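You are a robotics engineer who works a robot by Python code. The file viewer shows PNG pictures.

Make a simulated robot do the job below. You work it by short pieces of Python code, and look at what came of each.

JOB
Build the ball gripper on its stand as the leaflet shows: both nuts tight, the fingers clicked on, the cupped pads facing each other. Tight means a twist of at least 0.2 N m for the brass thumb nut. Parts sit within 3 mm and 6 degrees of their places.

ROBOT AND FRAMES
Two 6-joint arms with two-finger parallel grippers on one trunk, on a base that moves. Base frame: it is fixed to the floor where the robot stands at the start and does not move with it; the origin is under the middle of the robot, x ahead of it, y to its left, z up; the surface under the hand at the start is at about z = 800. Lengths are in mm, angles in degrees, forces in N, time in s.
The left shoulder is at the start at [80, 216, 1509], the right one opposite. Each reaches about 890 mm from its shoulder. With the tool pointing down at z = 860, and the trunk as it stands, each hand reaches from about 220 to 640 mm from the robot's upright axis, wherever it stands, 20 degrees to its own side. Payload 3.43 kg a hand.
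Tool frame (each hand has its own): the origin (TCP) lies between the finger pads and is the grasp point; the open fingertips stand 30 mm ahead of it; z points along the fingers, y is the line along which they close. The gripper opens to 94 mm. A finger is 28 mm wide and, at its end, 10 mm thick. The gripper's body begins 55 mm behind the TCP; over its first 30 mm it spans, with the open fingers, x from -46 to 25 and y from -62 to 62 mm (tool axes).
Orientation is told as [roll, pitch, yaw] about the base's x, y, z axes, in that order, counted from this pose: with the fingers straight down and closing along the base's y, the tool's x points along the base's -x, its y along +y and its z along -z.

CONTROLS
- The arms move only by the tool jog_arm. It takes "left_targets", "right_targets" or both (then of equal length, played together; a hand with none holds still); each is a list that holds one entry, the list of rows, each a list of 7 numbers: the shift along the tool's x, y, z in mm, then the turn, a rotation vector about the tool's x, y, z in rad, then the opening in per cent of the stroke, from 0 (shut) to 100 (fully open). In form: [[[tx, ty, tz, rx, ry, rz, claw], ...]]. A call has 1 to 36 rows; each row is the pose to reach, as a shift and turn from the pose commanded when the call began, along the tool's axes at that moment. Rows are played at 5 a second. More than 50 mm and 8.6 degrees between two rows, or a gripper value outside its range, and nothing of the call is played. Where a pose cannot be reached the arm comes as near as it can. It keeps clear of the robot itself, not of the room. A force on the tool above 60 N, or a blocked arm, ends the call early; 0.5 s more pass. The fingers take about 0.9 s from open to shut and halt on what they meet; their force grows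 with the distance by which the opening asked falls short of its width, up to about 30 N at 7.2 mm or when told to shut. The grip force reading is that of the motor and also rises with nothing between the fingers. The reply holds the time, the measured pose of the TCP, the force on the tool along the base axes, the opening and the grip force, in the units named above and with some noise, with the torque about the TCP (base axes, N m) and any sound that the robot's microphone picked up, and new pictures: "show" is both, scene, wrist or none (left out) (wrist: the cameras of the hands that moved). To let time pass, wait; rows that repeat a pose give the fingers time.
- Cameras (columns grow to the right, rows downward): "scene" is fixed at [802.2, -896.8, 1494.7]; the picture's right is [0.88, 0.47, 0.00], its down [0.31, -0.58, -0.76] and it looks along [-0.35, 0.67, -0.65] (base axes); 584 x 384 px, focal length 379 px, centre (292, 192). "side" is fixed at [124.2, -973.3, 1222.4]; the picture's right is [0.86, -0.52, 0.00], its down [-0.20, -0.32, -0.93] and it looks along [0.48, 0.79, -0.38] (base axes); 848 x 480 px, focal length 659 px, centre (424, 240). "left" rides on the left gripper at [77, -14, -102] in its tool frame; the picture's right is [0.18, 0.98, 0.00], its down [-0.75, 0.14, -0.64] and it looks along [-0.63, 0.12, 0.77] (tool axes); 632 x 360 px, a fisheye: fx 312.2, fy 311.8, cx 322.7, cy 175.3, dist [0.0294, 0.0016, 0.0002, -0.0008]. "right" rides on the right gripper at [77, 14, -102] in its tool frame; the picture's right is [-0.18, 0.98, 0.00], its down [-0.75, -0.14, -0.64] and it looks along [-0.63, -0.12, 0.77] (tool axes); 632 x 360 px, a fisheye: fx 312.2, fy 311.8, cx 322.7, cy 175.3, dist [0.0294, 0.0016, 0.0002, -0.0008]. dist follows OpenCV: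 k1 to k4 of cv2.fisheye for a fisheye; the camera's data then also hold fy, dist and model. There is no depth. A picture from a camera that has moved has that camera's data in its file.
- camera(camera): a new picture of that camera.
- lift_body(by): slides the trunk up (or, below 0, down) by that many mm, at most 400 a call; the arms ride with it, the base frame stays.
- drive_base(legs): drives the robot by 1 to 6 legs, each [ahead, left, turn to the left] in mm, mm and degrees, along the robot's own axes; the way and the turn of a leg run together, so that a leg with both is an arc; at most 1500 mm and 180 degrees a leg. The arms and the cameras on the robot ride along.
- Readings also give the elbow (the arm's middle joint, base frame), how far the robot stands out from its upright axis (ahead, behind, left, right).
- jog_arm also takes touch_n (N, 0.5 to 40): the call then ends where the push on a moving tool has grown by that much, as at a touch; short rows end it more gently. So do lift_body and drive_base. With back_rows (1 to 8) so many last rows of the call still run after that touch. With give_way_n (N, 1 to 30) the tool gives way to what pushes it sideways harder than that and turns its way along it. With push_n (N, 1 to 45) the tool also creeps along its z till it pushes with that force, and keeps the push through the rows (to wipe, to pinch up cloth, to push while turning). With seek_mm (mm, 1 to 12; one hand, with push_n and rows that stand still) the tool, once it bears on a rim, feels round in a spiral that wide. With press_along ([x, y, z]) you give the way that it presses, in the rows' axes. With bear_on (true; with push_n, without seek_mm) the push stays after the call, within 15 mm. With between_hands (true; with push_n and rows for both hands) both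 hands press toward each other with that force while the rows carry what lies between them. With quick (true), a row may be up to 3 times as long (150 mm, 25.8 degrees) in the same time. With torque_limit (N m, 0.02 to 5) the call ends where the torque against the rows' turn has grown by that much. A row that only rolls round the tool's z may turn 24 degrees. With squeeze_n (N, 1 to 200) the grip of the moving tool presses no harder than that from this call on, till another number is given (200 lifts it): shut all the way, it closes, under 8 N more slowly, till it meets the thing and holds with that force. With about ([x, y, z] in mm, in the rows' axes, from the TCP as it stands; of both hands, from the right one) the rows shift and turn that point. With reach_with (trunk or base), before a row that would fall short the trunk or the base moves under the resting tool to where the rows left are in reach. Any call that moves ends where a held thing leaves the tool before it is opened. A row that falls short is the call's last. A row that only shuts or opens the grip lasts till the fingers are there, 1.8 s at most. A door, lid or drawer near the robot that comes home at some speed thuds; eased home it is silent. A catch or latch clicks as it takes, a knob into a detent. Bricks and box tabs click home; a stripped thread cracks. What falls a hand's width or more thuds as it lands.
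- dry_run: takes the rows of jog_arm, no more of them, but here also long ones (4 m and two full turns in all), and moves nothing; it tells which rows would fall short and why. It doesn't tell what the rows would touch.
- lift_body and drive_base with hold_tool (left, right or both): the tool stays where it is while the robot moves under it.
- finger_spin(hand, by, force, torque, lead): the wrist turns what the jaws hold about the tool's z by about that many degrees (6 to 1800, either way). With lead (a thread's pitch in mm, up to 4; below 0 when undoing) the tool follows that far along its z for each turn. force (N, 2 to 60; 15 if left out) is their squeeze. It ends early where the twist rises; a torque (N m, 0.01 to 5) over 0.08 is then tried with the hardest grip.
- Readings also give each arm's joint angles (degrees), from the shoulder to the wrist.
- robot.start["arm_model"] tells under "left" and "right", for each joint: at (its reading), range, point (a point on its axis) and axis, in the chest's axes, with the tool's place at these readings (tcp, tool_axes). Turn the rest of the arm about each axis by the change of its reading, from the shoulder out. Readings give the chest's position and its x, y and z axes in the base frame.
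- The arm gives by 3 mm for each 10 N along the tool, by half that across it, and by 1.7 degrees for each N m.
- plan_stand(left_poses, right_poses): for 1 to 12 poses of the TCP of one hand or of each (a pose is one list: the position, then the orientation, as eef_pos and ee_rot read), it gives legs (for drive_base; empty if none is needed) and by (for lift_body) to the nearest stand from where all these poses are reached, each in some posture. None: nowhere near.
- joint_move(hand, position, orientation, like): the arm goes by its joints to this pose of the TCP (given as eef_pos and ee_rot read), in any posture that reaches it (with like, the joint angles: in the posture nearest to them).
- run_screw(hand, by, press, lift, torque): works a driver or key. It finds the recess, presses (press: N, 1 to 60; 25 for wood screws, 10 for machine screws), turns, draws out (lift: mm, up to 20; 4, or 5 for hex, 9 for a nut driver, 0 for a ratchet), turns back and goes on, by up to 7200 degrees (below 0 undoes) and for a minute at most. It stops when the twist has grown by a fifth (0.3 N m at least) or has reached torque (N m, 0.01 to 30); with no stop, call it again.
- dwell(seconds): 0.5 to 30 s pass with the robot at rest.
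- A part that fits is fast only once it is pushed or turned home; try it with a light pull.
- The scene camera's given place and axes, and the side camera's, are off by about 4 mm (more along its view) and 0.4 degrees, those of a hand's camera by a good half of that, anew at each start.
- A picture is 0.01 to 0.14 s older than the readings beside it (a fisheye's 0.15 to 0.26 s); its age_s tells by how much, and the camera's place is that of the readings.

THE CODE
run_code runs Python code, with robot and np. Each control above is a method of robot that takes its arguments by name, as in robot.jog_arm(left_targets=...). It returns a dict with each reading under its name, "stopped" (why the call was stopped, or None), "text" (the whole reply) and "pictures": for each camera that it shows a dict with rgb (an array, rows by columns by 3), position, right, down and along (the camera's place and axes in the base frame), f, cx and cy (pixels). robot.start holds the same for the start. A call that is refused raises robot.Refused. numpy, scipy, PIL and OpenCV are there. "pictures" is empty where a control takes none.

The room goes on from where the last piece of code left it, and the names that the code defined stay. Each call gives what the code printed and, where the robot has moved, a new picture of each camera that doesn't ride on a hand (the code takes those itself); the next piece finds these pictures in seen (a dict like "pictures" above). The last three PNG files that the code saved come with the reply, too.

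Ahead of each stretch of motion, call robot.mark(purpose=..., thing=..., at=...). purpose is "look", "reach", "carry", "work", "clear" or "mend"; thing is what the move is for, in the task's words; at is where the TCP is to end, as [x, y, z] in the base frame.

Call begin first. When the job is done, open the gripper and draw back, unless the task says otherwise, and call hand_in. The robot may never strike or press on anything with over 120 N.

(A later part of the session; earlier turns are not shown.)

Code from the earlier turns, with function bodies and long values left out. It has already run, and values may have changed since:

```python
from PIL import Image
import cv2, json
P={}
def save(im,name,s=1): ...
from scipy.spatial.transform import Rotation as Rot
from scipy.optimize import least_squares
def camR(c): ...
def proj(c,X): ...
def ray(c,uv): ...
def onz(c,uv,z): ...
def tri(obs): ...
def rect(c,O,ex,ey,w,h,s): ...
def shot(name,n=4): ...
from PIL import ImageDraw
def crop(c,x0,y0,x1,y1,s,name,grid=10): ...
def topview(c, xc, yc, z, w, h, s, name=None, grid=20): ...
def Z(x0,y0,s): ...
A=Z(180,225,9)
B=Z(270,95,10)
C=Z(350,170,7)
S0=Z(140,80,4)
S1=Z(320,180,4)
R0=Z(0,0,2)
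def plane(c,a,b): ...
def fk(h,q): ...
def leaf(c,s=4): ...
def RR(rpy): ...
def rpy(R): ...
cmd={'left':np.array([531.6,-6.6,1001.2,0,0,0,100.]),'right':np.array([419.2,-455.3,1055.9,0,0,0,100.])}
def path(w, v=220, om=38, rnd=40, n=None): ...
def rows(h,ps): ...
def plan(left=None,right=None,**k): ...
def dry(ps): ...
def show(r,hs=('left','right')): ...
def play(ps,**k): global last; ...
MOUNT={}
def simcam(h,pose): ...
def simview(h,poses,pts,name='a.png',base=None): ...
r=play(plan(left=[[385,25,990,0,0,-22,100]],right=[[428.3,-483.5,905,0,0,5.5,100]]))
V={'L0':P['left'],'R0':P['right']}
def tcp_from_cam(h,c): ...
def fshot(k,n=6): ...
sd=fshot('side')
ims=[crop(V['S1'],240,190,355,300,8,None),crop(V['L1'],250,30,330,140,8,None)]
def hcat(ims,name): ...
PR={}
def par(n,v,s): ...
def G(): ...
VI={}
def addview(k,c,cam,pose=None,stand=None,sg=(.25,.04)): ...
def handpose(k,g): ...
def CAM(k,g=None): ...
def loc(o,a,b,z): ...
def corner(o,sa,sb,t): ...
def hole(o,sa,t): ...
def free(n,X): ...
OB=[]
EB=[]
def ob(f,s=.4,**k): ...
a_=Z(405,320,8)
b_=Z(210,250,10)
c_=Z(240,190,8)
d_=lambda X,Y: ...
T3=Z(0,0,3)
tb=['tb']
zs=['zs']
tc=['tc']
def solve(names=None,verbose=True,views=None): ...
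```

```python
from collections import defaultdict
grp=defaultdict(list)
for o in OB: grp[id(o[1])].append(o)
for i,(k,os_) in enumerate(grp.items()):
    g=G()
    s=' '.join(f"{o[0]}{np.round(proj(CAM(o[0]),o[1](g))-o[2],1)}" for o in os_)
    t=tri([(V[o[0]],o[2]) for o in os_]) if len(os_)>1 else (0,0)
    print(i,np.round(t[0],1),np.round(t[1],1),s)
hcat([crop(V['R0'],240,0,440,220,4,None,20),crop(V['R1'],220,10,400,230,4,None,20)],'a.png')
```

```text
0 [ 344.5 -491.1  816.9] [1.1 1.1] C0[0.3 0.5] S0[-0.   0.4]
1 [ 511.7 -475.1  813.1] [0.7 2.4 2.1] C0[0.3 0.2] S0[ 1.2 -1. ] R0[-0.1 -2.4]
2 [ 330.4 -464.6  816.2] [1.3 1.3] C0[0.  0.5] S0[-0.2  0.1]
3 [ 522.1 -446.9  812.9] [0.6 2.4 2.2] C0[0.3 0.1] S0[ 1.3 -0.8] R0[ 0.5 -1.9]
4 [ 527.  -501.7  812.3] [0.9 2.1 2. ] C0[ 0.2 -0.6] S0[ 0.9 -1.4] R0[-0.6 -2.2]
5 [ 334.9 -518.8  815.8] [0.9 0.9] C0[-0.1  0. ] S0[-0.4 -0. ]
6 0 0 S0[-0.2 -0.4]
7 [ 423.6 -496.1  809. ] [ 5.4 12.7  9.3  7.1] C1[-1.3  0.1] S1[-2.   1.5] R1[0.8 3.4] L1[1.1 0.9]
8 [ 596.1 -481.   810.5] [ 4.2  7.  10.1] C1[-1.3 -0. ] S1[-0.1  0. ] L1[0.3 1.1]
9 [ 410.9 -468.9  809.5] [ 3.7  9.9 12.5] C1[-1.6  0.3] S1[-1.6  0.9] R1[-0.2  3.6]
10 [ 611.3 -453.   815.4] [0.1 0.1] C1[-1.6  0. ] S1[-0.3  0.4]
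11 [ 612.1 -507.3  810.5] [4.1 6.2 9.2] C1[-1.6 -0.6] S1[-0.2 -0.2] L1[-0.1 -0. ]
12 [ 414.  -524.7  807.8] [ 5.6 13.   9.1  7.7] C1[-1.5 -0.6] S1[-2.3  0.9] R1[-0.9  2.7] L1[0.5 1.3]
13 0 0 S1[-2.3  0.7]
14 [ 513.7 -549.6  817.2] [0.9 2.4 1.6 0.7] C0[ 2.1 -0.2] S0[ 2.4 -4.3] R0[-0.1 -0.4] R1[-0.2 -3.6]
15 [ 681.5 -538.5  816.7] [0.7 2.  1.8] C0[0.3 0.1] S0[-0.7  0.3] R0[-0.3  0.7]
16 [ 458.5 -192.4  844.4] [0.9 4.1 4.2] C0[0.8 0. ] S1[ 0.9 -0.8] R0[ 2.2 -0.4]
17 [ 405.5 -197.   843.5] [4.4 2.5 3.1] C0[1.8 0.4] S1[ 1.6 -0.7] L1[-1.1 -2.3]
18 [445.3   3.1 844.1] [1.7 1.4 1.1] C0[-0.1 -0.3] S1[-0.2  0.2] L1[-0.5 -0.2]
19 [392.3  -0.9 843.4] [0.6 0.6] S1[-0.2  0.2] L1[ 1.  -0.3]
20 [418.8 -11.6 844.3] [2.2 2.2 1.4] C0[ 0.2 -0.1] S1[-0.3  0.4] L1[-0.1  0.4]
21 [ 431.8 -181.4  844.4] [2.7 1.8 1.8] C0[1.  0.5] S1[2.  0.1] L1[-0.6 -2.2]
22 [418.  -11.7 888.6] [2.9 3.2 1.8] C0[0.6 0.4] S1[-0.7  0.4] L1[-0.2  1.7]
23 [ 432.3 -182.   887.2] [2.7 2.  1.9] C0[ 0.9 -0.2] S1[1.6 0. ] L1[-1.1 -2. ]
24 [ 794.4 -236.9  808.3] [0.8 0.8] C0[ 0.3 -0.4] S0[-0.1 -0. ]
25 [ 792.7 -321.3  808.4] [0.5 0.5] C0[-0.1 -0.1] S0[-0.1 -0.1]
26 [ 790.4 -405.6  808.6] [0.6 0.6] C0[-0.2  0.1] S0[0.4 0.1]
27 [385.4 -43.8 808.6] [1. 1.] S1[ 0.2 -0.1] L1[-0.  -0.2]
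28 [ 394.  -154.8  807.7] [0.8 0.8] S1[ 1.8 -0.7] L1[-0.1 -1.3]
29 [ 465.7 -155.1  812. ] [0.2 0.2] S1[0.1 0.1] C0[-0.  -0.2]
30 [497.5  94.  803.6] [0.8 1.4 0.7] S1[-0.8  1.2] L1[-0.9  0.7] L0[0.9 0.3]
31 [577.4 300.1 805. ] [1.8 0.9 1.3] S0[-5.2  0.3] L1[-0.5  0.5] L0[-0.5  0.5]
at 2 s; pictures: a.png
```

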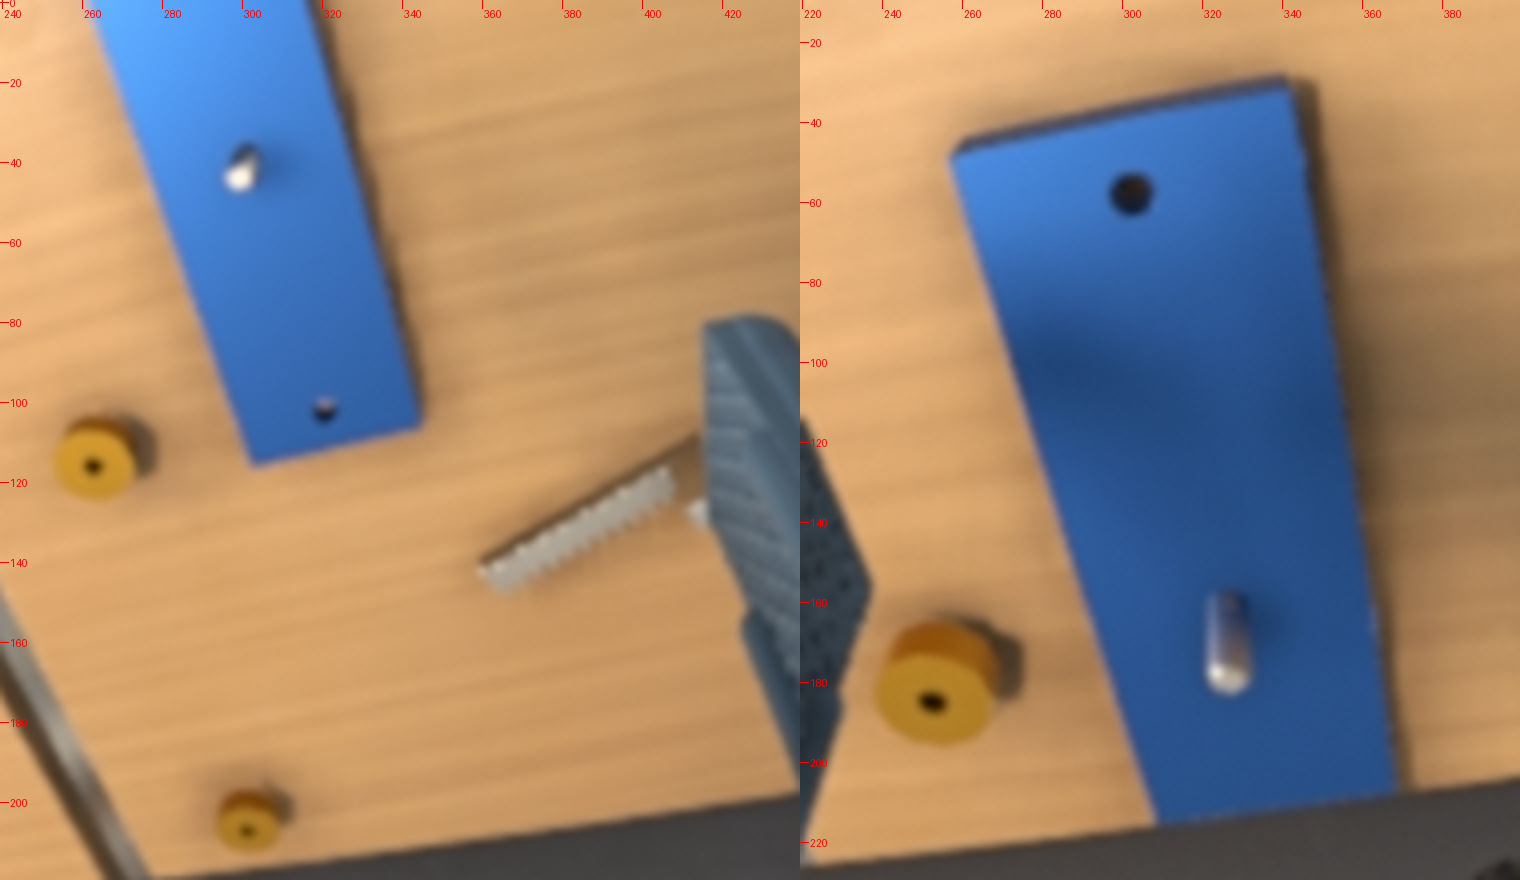

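```python
n1=shot('right',4);l1=shot('left',4);s1=fshot('side',2)
print(n1['position'],V['R1']['position'],n1['age_s'])
hcat([crop(n1,220,10,400,230,4,None,20),crop(s1,405,320,595,430,5,None)],'a.png')
print(np.abs(l1['rgb'].astype(int)-V['L1']['rgb'])[0:150,200:400].mean())
```

```text
[ 349.4 -477.1 1006.5] [ 349.4 -477.1 1006.5] 0.224
0.7792
at 2 s; pictures: a.png
```

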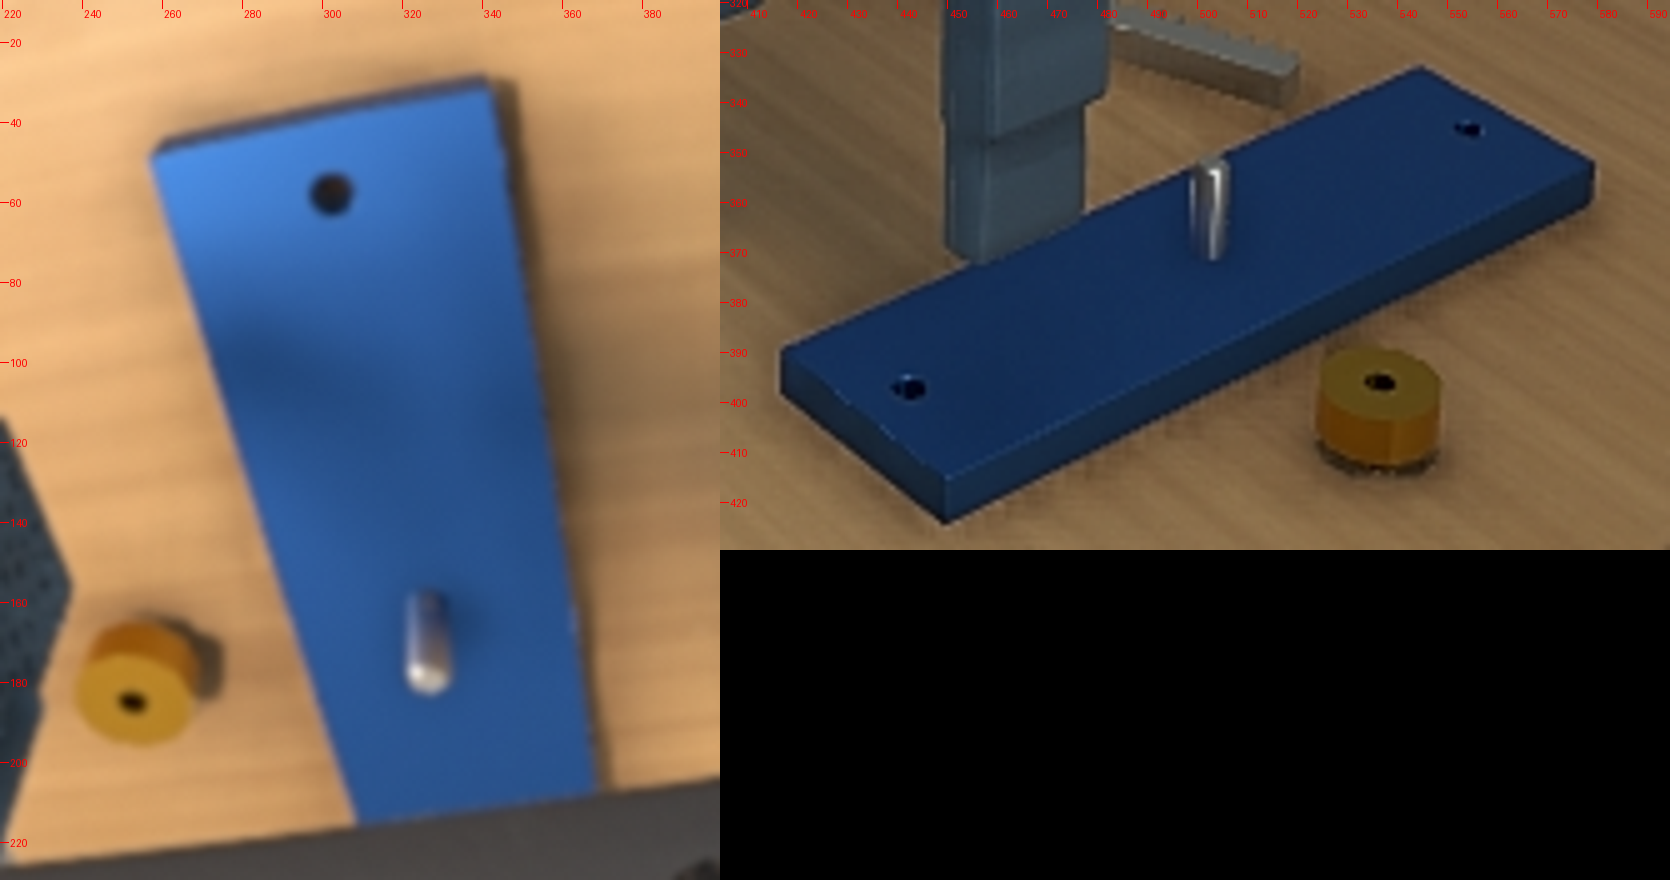

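```python
r=robot.dwell(seconds=1.0);show(r)
for h in cmd: print(fk(h,r[h+'_joint angles'])[0]+r['chest position'])
addview('R2',shot('right',6),'right',cmd['right']);addview('L2',shot('left',6),'left',cmd['left']);addview('S2',fshot('side'),'side');addview('C2',fshot('scene'),'scene')
for h,k in (('left','L2'),('right','R2')): print(k,tcp_from_cam(h,V[k]))
def shift(a,b,box):
    x0,y0,x1,y1=box;A_=cv2.cvtColor(a['rgb'],cv2.COLOR_RGB2GRAY)[y0:y1,x0:x1].astype(np.float32);B_=cv2.cvtColor(b['rgb'],cv2.COLOR_RGB2GRAY)[y0:y1,x0:x1].astype(np.float32)
    return cv2.findTransformECC(A_,B_,np.eye(2,3,dtype=np.float32),cv2.MOTION_TRANSLATION)[1][:,2]
print(shift(V['L1'],V['L2'],(240,30,390,130)),shift(V['R1'],V['R2'],(240,160,280,200)))
hcat([crop(V['R2'],220,10,400,230,5,None,20),crop(V['L2'],0,130,120,280,7,None)],'a.png')
crop(V['S2'],405,310,625,430,8,'b.png');crop(V['C2'],210,250,340,345,10,'c.png')
```

```text
t 3.2 stopped: None {'left_mean force': [0.03, -0.15, 0.07], 'right_mean force': [0.05, 0.08, 0.06]}
  left [386.8, 24.9, 989.4] [0.1, -0.2, -21.7] F [-0.8, 0.7, -0.1] T [-0.04, -0.03, 0.01] w 94.0 g 0.1
  right [428.7, -485.3, 904.2] [0.0, 0.1, 5.6] F [-0.1, -0.3, -0.6] T [0.01, -0.02, 0.03] w 93.9 g 0.0
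[385.78  24.91 991.52]
[ 428.32 -483.53  904.92]
L2 [385.9   24.6  989.41   0.1   -0.06 -21.68]
R2 [ 427.45 -483.28  904.63    0.04   -0.03    5.64]
[-0.06 -0.13] [ 0.13 -0.08]
at 3 s; pictures: scene, side, a.png, b.png, c.png
```

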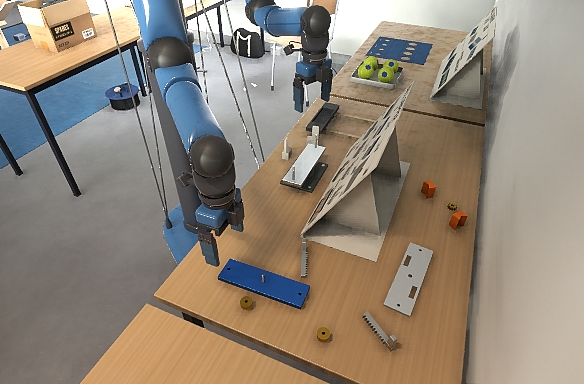

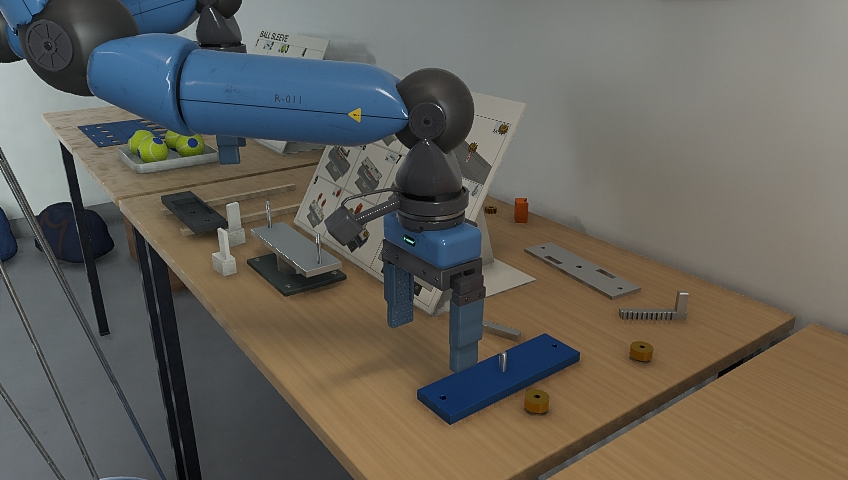

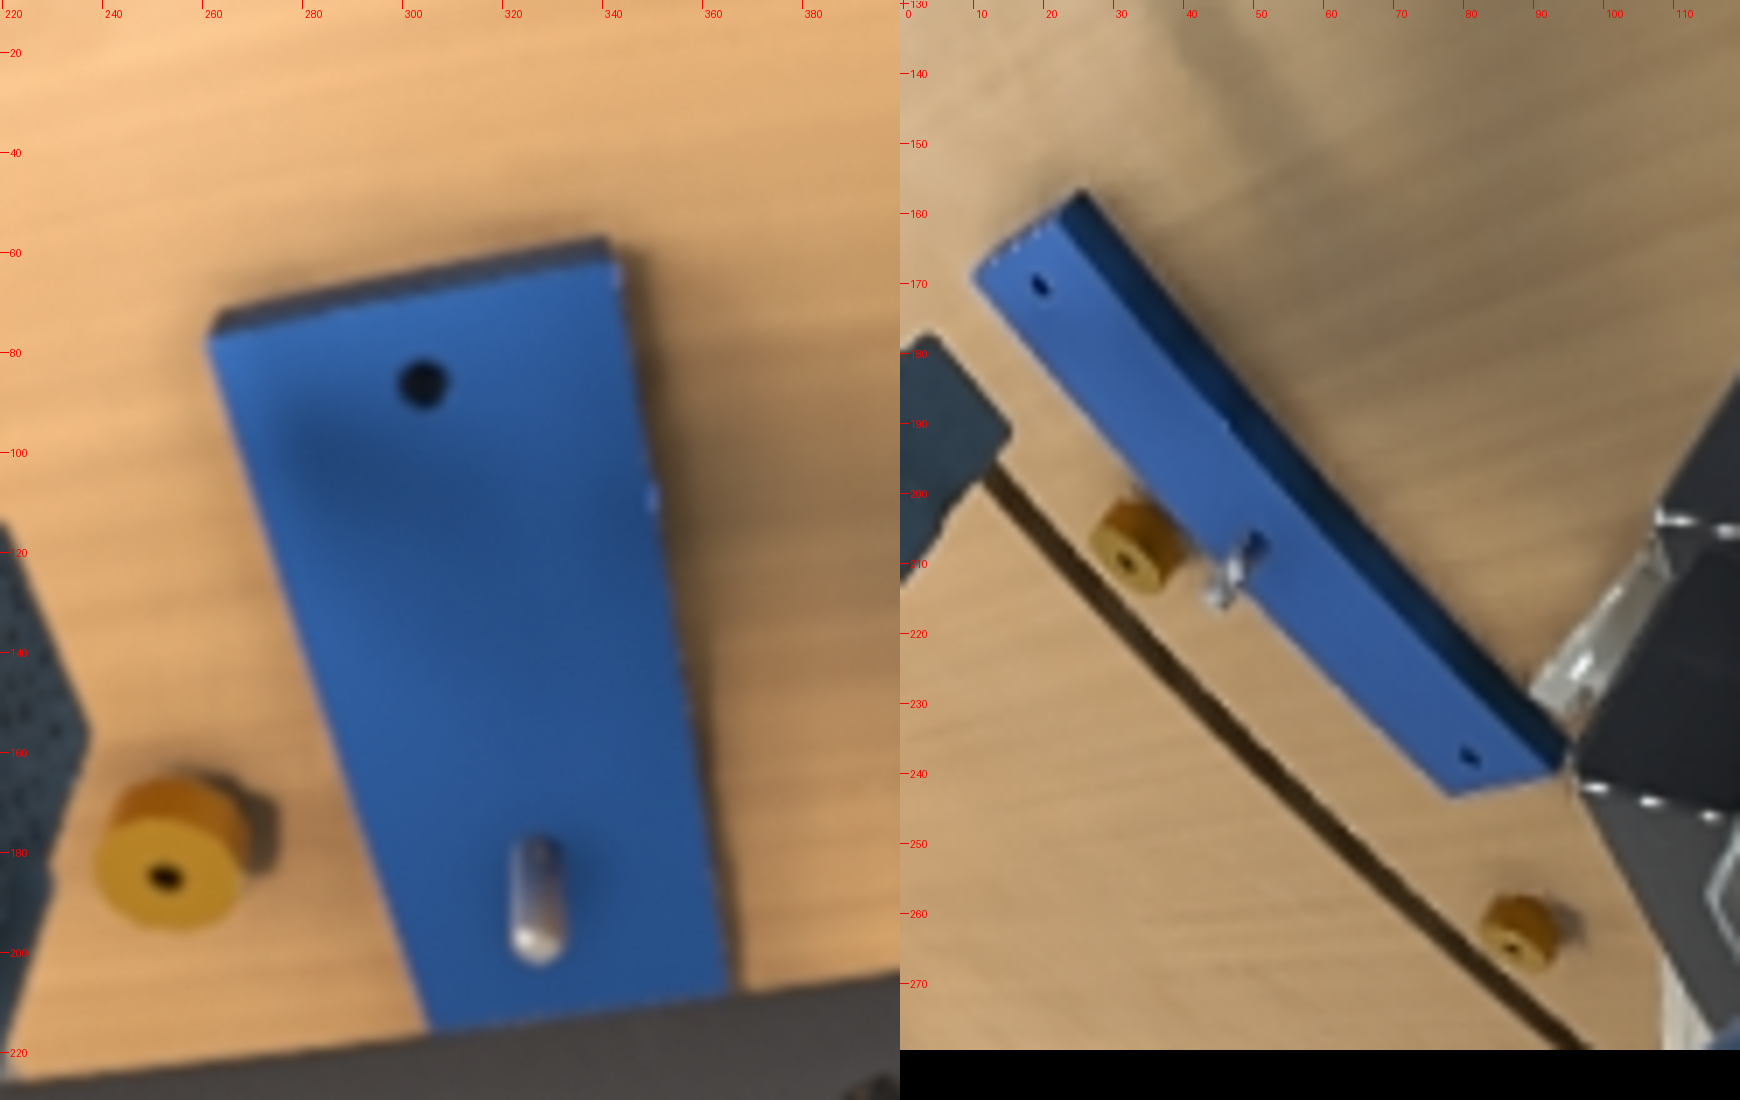

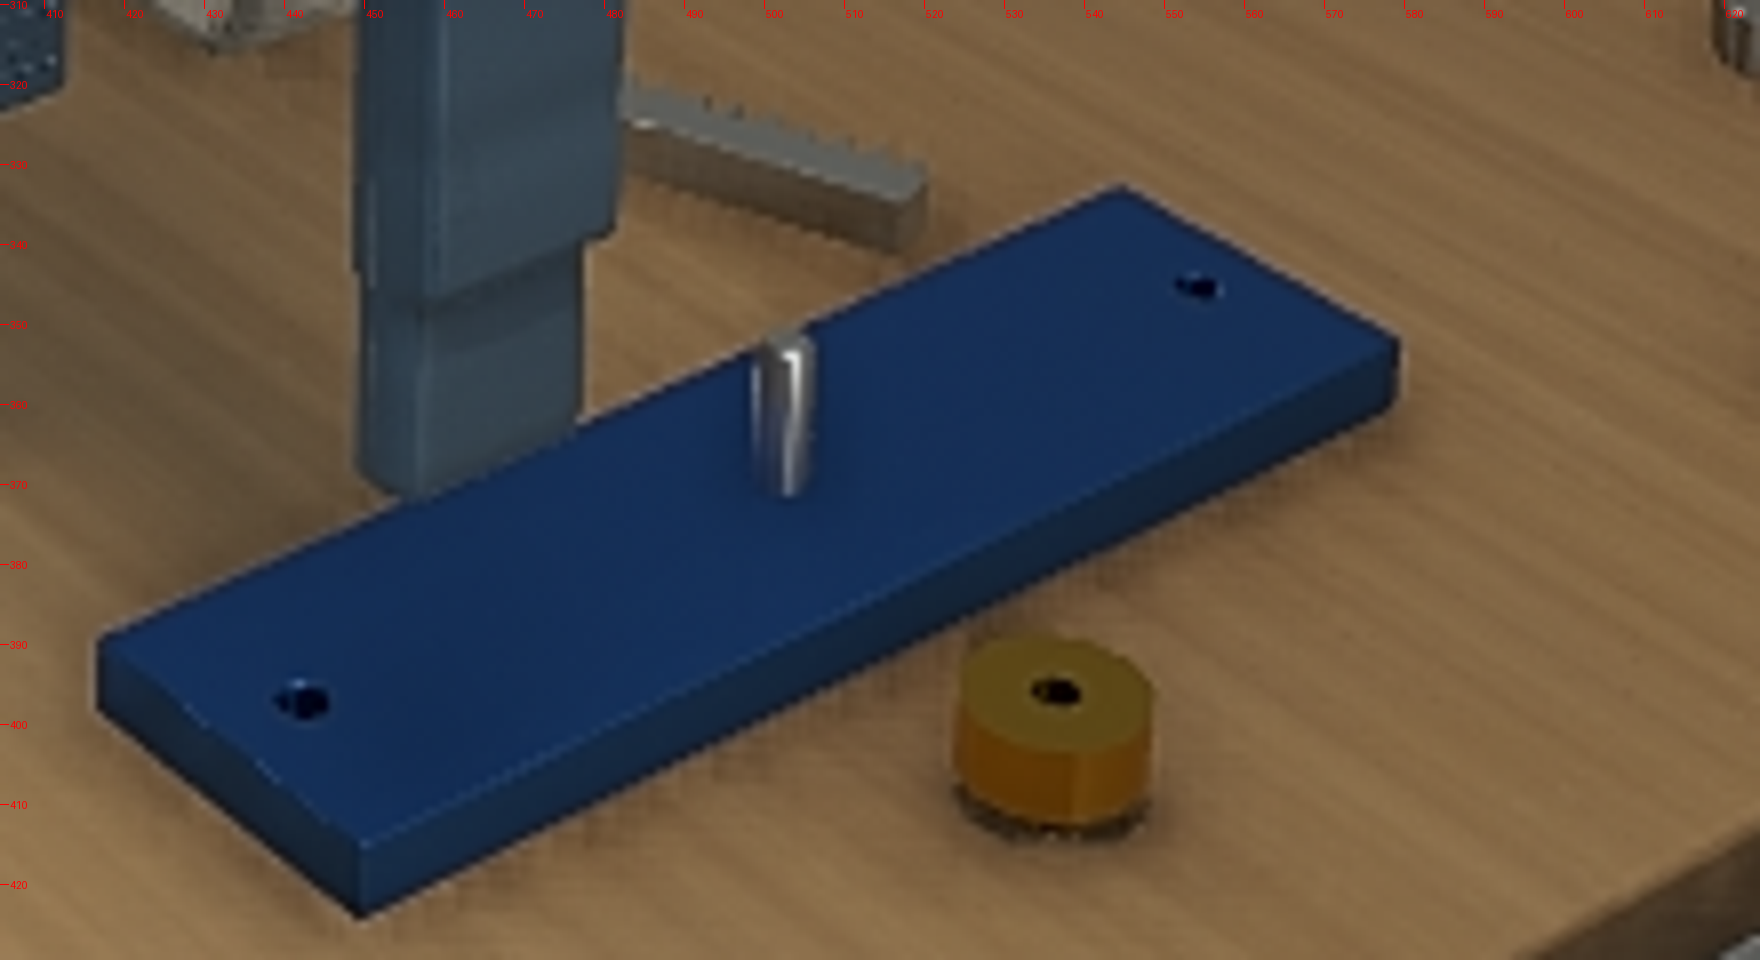

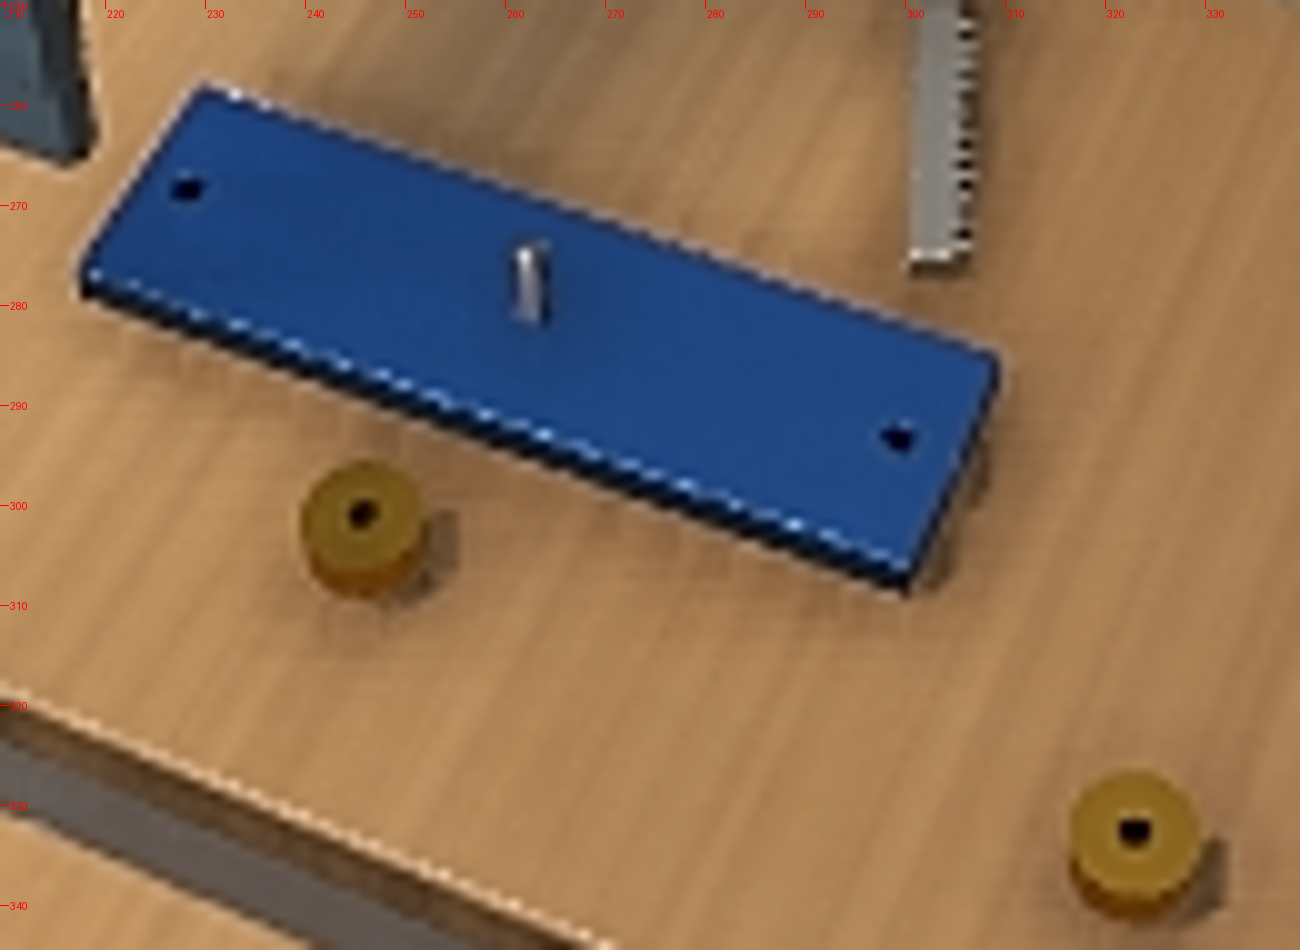

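```python
for h,sg in (('left',-1),('right',1)):
    a=np.radians(10.59);e=np.arctan2(.7665,.6421)
    rt=np.array([-sg*np.sin(a),np.cos(a),0]);al=np.array([-np.cos(a)*np.cos(e),-sg*np.sin(a)*np.cos(e),np.sin(e)])
    MOUNT[h]=(np.array([77,14.4*sg,-102.]),np.array([rt,np.cross(al,rt),al]))
def hview(k,h,c=None,stand=None,n=6):
    c=c or shot(h,n);p=tcp_from_cam(h,c);addview(k,c,h,p,stand,(.15,.03));print(k,p,'cmd',cmd[h]);return p
for k in ('L0','L1','L2'): hview(k,'left',V[k])
for k in ('R0','R1','R2'): hview(k,'right',V[k])
keys=list(grp);bad={keys[i] for i in range(7,14)}
OB[:]=[o for o in OB if not(id(o[1]) in bad and o[0] in('R1','L1'))]
e_=Z(220,10,5);f_=lambda X,Y:Z(0,130,7)(X-900,Y)
ob(hole('blue1',-1,tb),R2=e_(424,384),L2=f_(1040,286));ob(hole('blue1',1,tb),L2=f_(1469,757))
ob(corner('blue1',-1,1,tb),.6,R2=e_(621,256),L2=f_(1058,215));ob(corner('blue1',-1,-1,tb),.6,R2=e_(203,338),L2=f_(968,274));ob(corner('blue1',1,-1,tb),.6,L2=f_(1451,798))
ob(corner('blue1',-1,1,[]),.6,R2=e_(609,234),L2=f_(1082,186))
ob(lambda g:g['nut1'],L2=f_(1126,563),R2=e_(166,877));ob(lambda g:g['nut2'],L2=f_(1513,949))
for n in PR: PR[n][0]=PR[n][1].copy()
par('st1',[577,300,808],30);par('blue1',[512,-487,5],[9,9,3])
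solve()
def resid(views=None,th=0.8):
    g=G()
    for i,o in enumerate(OB):
        e=proj(CAM(o[0]),o[1](g))-o[2]
        if (views is None or o[0] in views) and np.abs(e).max()>th: print(i,o[0],o[1](g).round(),e.round(1))
resid()
```

```text
L0 [ 533.39   -5.97 1000.8     0.02    0.     -0.01] cmd [385.  25. 990.   0.   0. -22. 100.]
L1 [385.95  24.99 989.41   0.13  -0.06 -21.69] cmd [385.  25. 990.   0.   0. -22. 100.]
L2 [386.05  24.99 989.41   0.12  -0.06 -21.68] cmd [385.  25. 990.   0.   0. -22. 100.]
R0 [ 418.68 -454.32 1055.1    -0.06    0.01   -0.01] cmd [ 428.3 -483.5  905.     0.     0.     5.5  100. ]
R1 [ 427.48 -483.86  904.53   -0.01   -0.02    5.65] cmd [ 428.3 -483.5  905.     0.     0.     5.5  100. ]
R2 [ 427.49 -483.8   904.64   -0.02   -0.02    5.63] cmd [ 428.3 -483.5  905.     0.     0.     5.5  100. ]
scene [ 1.37  1.03 -1.64 -0.02 -0.1   0.29] +- [2.76 2.88 3.07 0.17 0.16 0.15]
side [-1.2  -1.71 -4.75  0.13 -0.   -0.06] +- [2.18 2.07 2.68 0.12 0.13 0.11]
left [-0.74  0.17 -2.16  0.02  0.03  0.18] +- [1.59 1.43 1.66 0.15 0.14 0.12]
right [ 1.79 -0.3   2.13  0.42  0.22 -0.11] +- [1.46 1.34 1.52 0.13 0.14 0.15]
zt [800.07] +- [1.51]
dim [97.58 27.63 84.98] +- [0.32 0.17 0.28]
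tb [11.3] +- [0.47]
zs [44.09] +- [0.87]
hstud [43.75] +- [0.67]
blue0 [ 429.74 -480.73    4.43] +- [1.37 1.44 0.21]
blue1 [ 519.69 -486.9     5.8 ] +- [1.4  1.43 0.18]
stand [425.39 -96.56  94.62] +- [1.35 1.36 0.18]
cover0 [ 796.45 -316.94   88.8 ] +- [1.89 1.84 0.3 ]
tc [5.1] +- [0.97]
nut1 [ 516.45 -549.1   815.55] +- [1.47 1.52 1.49]
nut2 [ 684.93 -538.18  815.71] +- [1.67 1.65 1.59]
scr1 [383.51 -44.99 809.33] +- [1.48 1.52 1.84]
scr2 [ 392.24 -156.3   808.79] +- [1.44 1.53 1.7 ]
scr3 [ 466.42 -149.12  808.39] +- [1.72 2.81 2.19]
lbl [496.61  93.45 803.03] +- [1.78 1.7  2.43]
st1 [575.8  300.29 804.82] +- [2.54 3.31 3.05]
{'C0': 0.26, 'C1': 0.2, 'L0': 0.48, 'L1': 0.47, 'L2': 0.25, 'R0': 0.43, 'R1': 0.2, 'R2': 0.53, 'S0': 0.17, 'S1': 0.3}
38 R0 [ 461. -192.  844.] [-0.6  1.2]
46 L1 [390.  -2. 844.] [ 0.3 -0.8]
55 L1 [419. -12. 888.] [-0.3  1.4]
80 R2 [ 420. -469.  811.] [-1.3  0.4]
at 3 s; pictures: none, as the robot has not moved
```

```python
par('tip',[13.5,47,30],[1,.5,.5]);par('sw',[20,-62,27,46],[8,8,8,8])
def tp(k,f):
    def F_(g):
        p,R=handpose(k,g);return p+R@np.array(f(g))
    return F_
def sw(i,s): return lambda g:[g['sw'][0],s*g['sw'][i],g['sw'][1]]
def tipf(sx,sy): return lambda g:g['tip']*[sx,sy,1]
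for k,L in (('R1',[(438,771),(617,763),(1195,700),(1442,661)]),('L1',[(494,675),(735,716),(1310,776),(1487,783)])):
    for (i,s),uv in zip([(3,-1),(2,-1),(2,1),(3,1)],L): ob(tp(k,sw(i,s)),.8,**{k:T3(*uv)})
for k,L in (('R1',[(662,344),(715,468),(1247,243),(1251,385)]),('L1',[(688,251),(685,395),(1270,352),(1218,477)])):
    for (sx,sy),uv in zip([(1,-1),(-1,-1),(1,1),(-1,1)],L): ob(tp(k,tipf(sx,sy)),.8,**{k:T3(*uv)})
solve();resid()
```

```text
scene [ 1.52  1.04 -1.29  0.01 -0.18  0.25] +- [2.58 2.83 2.11 0.17 0.15 0.13]
side [-0.79 -2.23 -3.16  0.15 -0.07 -0.04] +- [1.52 1.8  1.7  0.11 0.1  0.1 ]
left [-0.37  0.49  0.66  0.19  0.15  0.14] +- [0.26 0.44 1.08 0.11 0.08 0.07]
right [ 1.69  1.48  1.66  0.37  0.16 -0.19] +- [0.32 0.44 1.07 0.11 0.11 0.1 ]
zt [800.22] +- [1.17]
dim [97.43 27.65 84.85] +- [0.23 0.16 0.21]
tb [11.36] +- [0.47]
zs [43.79] +- [0.78]
hstud [43.5] +- [0.66]
blue0 [ 431.25 -480.63    4.38] +- [0.71 0.49 0.19]
blue1 [ 521.02 -486.94    5.74] +- [0.73 0.43 0.16]
stand [427.33 -96.65  94.58] +- [0.69 0.39 0.14]
cover0 [ 797.72 -317.44   88.75] +- [1.27 1.15 0.28]
tc [5.19] +- [0.95]
nut1 [ 517.8  -549.22  816.07] +- [0.81 0.5  1.12]
nut2 [ 686.06 -538.36  816.19] +- [1.03 0.75 1.24]
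scr1 [385.75 -45.16 809.19] +- [0.86 0.67 1.49]
scr2 [ 394.35 -156.12  808.57] +- [0.86 0.84 1.33]
scr3 [ 468.28 -149.37  808.36] +- [1.27 2.49 1.93]
lbl [499.09  92.87 802.81] +- [1.24 1.08 2.17]
st1 [578.2  298.51 804.67] +- [2.07 3.02 2.79]
tip [13.22 47.31 30.02] +- [0.19 0.35 0.48]
sw [ 23.94 -62.54  21.4   39.13] +- [0.76 0.91 0.36 0.64]
{'C0': 0.26, 'C1': 0.19, 'L0': 0.65, 'L1': 0.47, 'L2': 0.29, 'R0': 0.66, 'R1': 0.32, 'R2': 0.55, 'S0': 0.14, 'S1': 0.32}
38 R0 [ 463. -192.  844.] [-1.7  1.4]
46 L1 [392.  -2. 844.] [ 0.3 -1.1]
55 L1 [421. -12. 888.] [-0.2  1.5]
71 S1 [499.  93. 803.] [0.9 0.5]
72 L1 [499.  93. 803.] [0.6 0.9]
73 L0 [499.  93. 803.] [ 0.2 -1.2]
80 R2 [ 421. -469.  812.] [-1.4  0.6]
at 3 s; pictures: none, as the robot has not moved
```

```python
robot.mark(purpose='reach',thing='blue base plate',at=[521,-487,832])
r=play(plan(left=[[349,204,915,0,0,-85.5,85]],right=[[521.5,-486.8,895,0,0,5.7,72],[521.5,-486.8,862,0,0,5.7,70]]))
hview('R3','right');hview('L3','left');addview('S3',fshot('side'),'side')
def box(o,L,W,z0,z1):
    c=[(L,W),(L,-W),(-L,-W),(-L,W)];S=[]
    for i in range(4):
        a,b=c[i],c[(i+1)%4];S+=[(loc(o,*a,z1),loc(o,*b,z1)),(loc(o,*a,z0),loc(o,*a,z1))]
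    return S
def circ(X,r,n=16):
    p=[np.array(X)+[r*np.cos(t),r*np.sin(t),0] for t in np.linspace(0,2*np.pi,n+1)];return list(zip(p[:-1],p[1:]))
def over(k,segs,bx=(0,0,632,260),s=3,name=None,grid=20,gain=1):
    c=CAM(k) if isinstance(k,str) else k;im=crop(np.clip(c['rgb']*float(gain),0,255).astype(np.uint8),*bx,s,None,grid);d=ImageDraw.Draw(im)
    for a,b in segs:
        uv=(proj(c,np.linspace(a,b,12))-bx[:2]+.5)*s;d.line([tuple(p) for p in uv],fill=(0,255,0))
    if name: im.save(name)
    return im
g=G()
over('R3',box(g['blue1'],97.4,27.65,800,811.5)+circ(loc(g['blue1'],0,0,811.5),4)+circ(loc(g['blue1'],0,0,835),3),name='a.png')
over('L3',box([349,204,94.5],97.4,27.65,812,825),name='b.png',gain=1.5)
```

```text
t 6.2 stopped: None {"left joints allow a turn about the tool's z of": [90.0, -250.0], "right joints allow a turn about the tool's z of": [210.0, -130.0]}
  left [349.2, 204.0, 913.1] [0.0, 0.0, -85.3] F [-0.2, 0.4, -0.1] T [-0.02, 0.01, 0.02] w 78.9 g 0.1
  right [520.0, -486.8, 861.4] [-0.1, 0.0, 5.6] F [0.8, -0.7, 0.2] T [0.0, 0.0, 0.01] w 66.9 g 0.0
R3 [ 519.68 -486.21  862.75   -0.12   -0.01    5.61] cmd [ 521.5 -486.8  862.     0.     0.     5.7   70. ]
L3 [349.2  204.59 912.23  -0.05  -0.11 -85.44] cmd [349.  204.  915.    0.    0.  -85.5  85. ]
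at 6 s; pictures: scene, side, a.png, b.png
```

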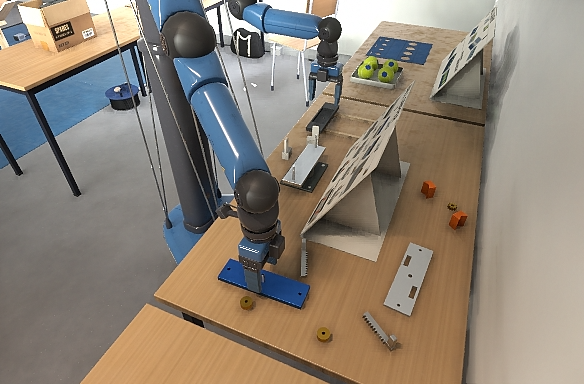

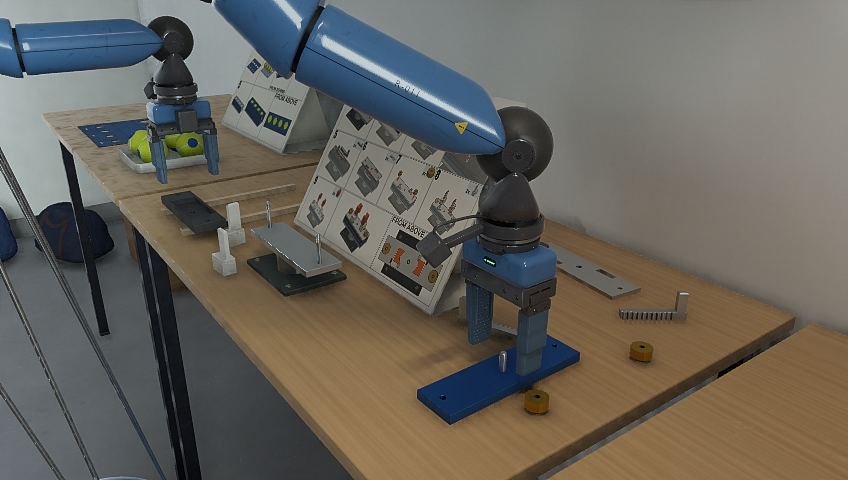

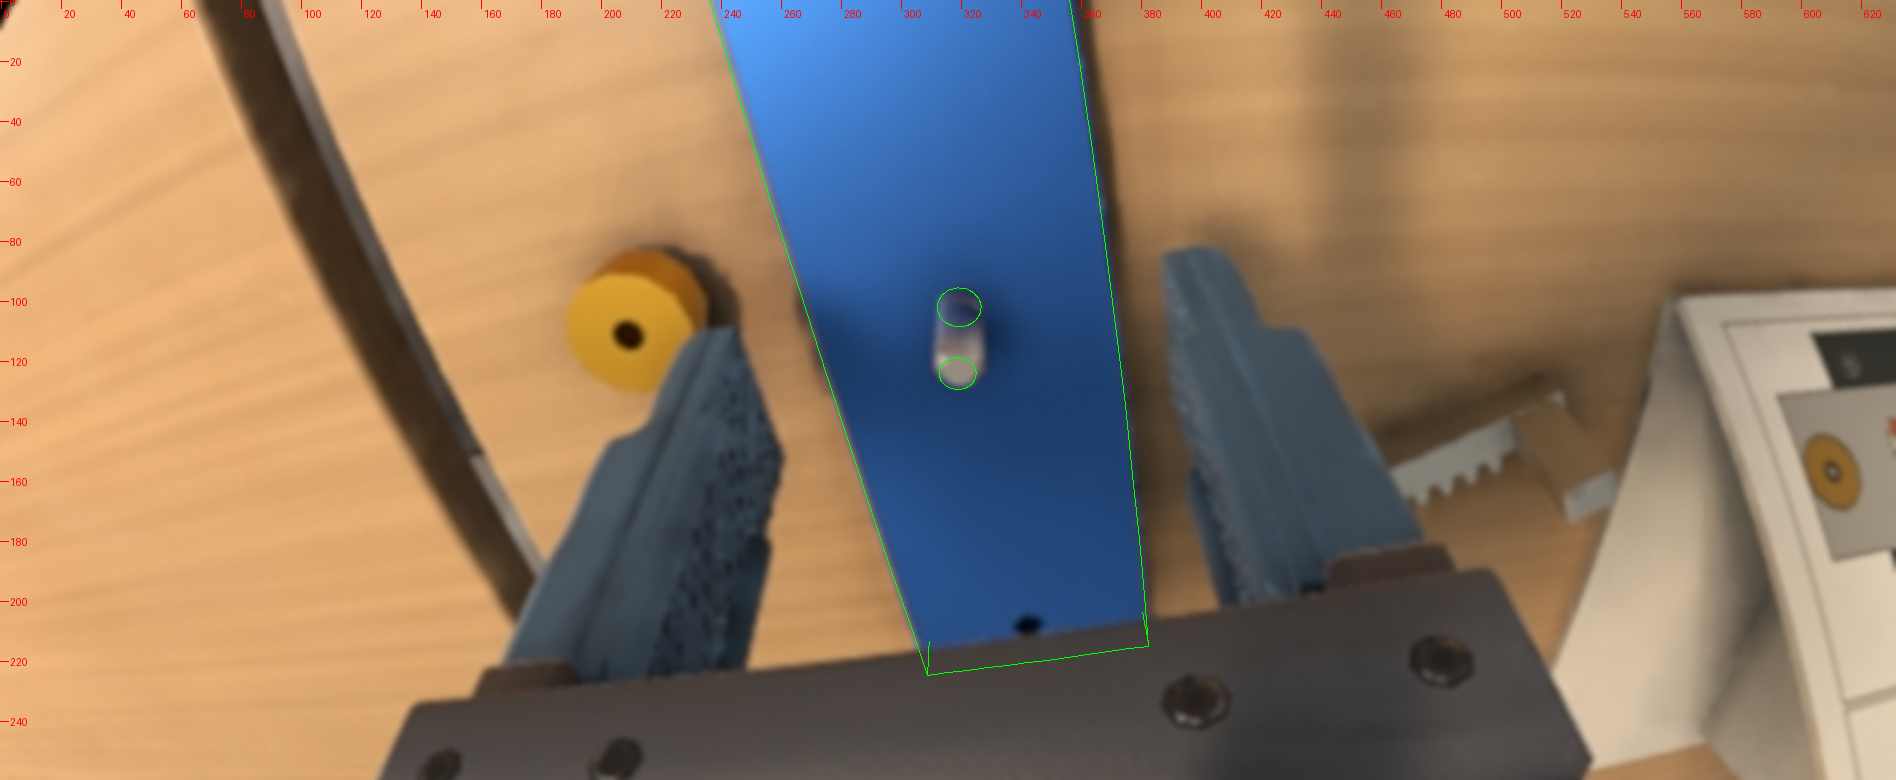

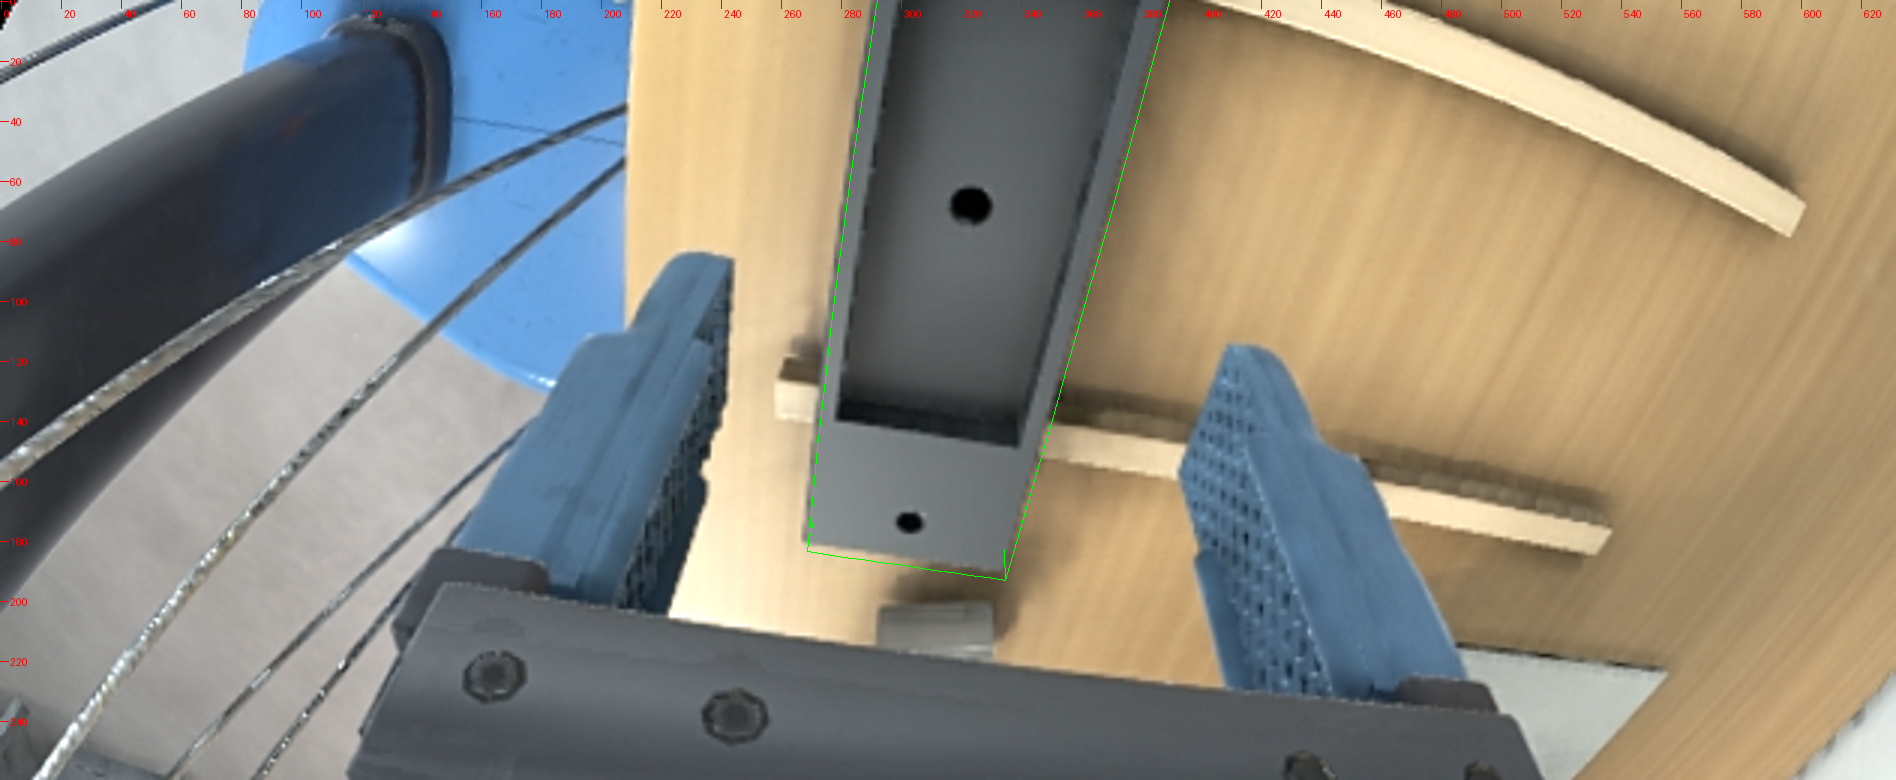

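```python
def sync(h,p=None):
    if p is None: p=tcp_from_cam(h,robot.camera(camera=h)['pictures'][h])
    p=np.array(p,float);p[5]+=360*np.round((cmd[h][5]-p[5])/360);cmd[h][:6]=p[:6];return p
def grip(h,o,**k):
    p=cmd[h].copy();p[6]=o;return play({h:np.array([p])},**k)
sync('right',VI['R3'][1]);sync('left',VI['L3'][1])
ps=plan(right=[[521.0,-486.9,832,0,0,5.74,70]],v=60)
ps['right']=np.vstack([ps['right'],np.r_[ps['right'][-1][:6],0]])
r=play(ps)
hview('R4','right')
g=G()
over('R4',box(g['blue1'],97.4,27.65,800,811.5)+circ(loc(g['blue1'],0,0,811.5),4)+circ(loc(g['blue1'],0,0,835),3),name='a.png')
crop(fshot('side'),405,310,625,430,6,'b.png')
```

```text
t 7.2 stopped: None {'right hand out of reach, approached as far as the arm can': 'row 3 (row 3: the arm is stretched; short by 11.0 mm and 0.0 degrees)', "right joints allow a turn about the tool's z of": [210.0, -130.0]}
  right [521.2, -487.0, 857.2] [-0.1, 0.0, 5.7] F [0.5, 1.2, -0.2] T [0.01, -0.02, 0.01] w 66.9 g 0.0
R4 [ 521.52 -487.36  856.48   -0.08   -0.04    5.59] cmd [ 521.   -486.9   832.      0.      0.      5.74    0.  ]
at 7 s; pictures: scene, side, a.png, b.png
```

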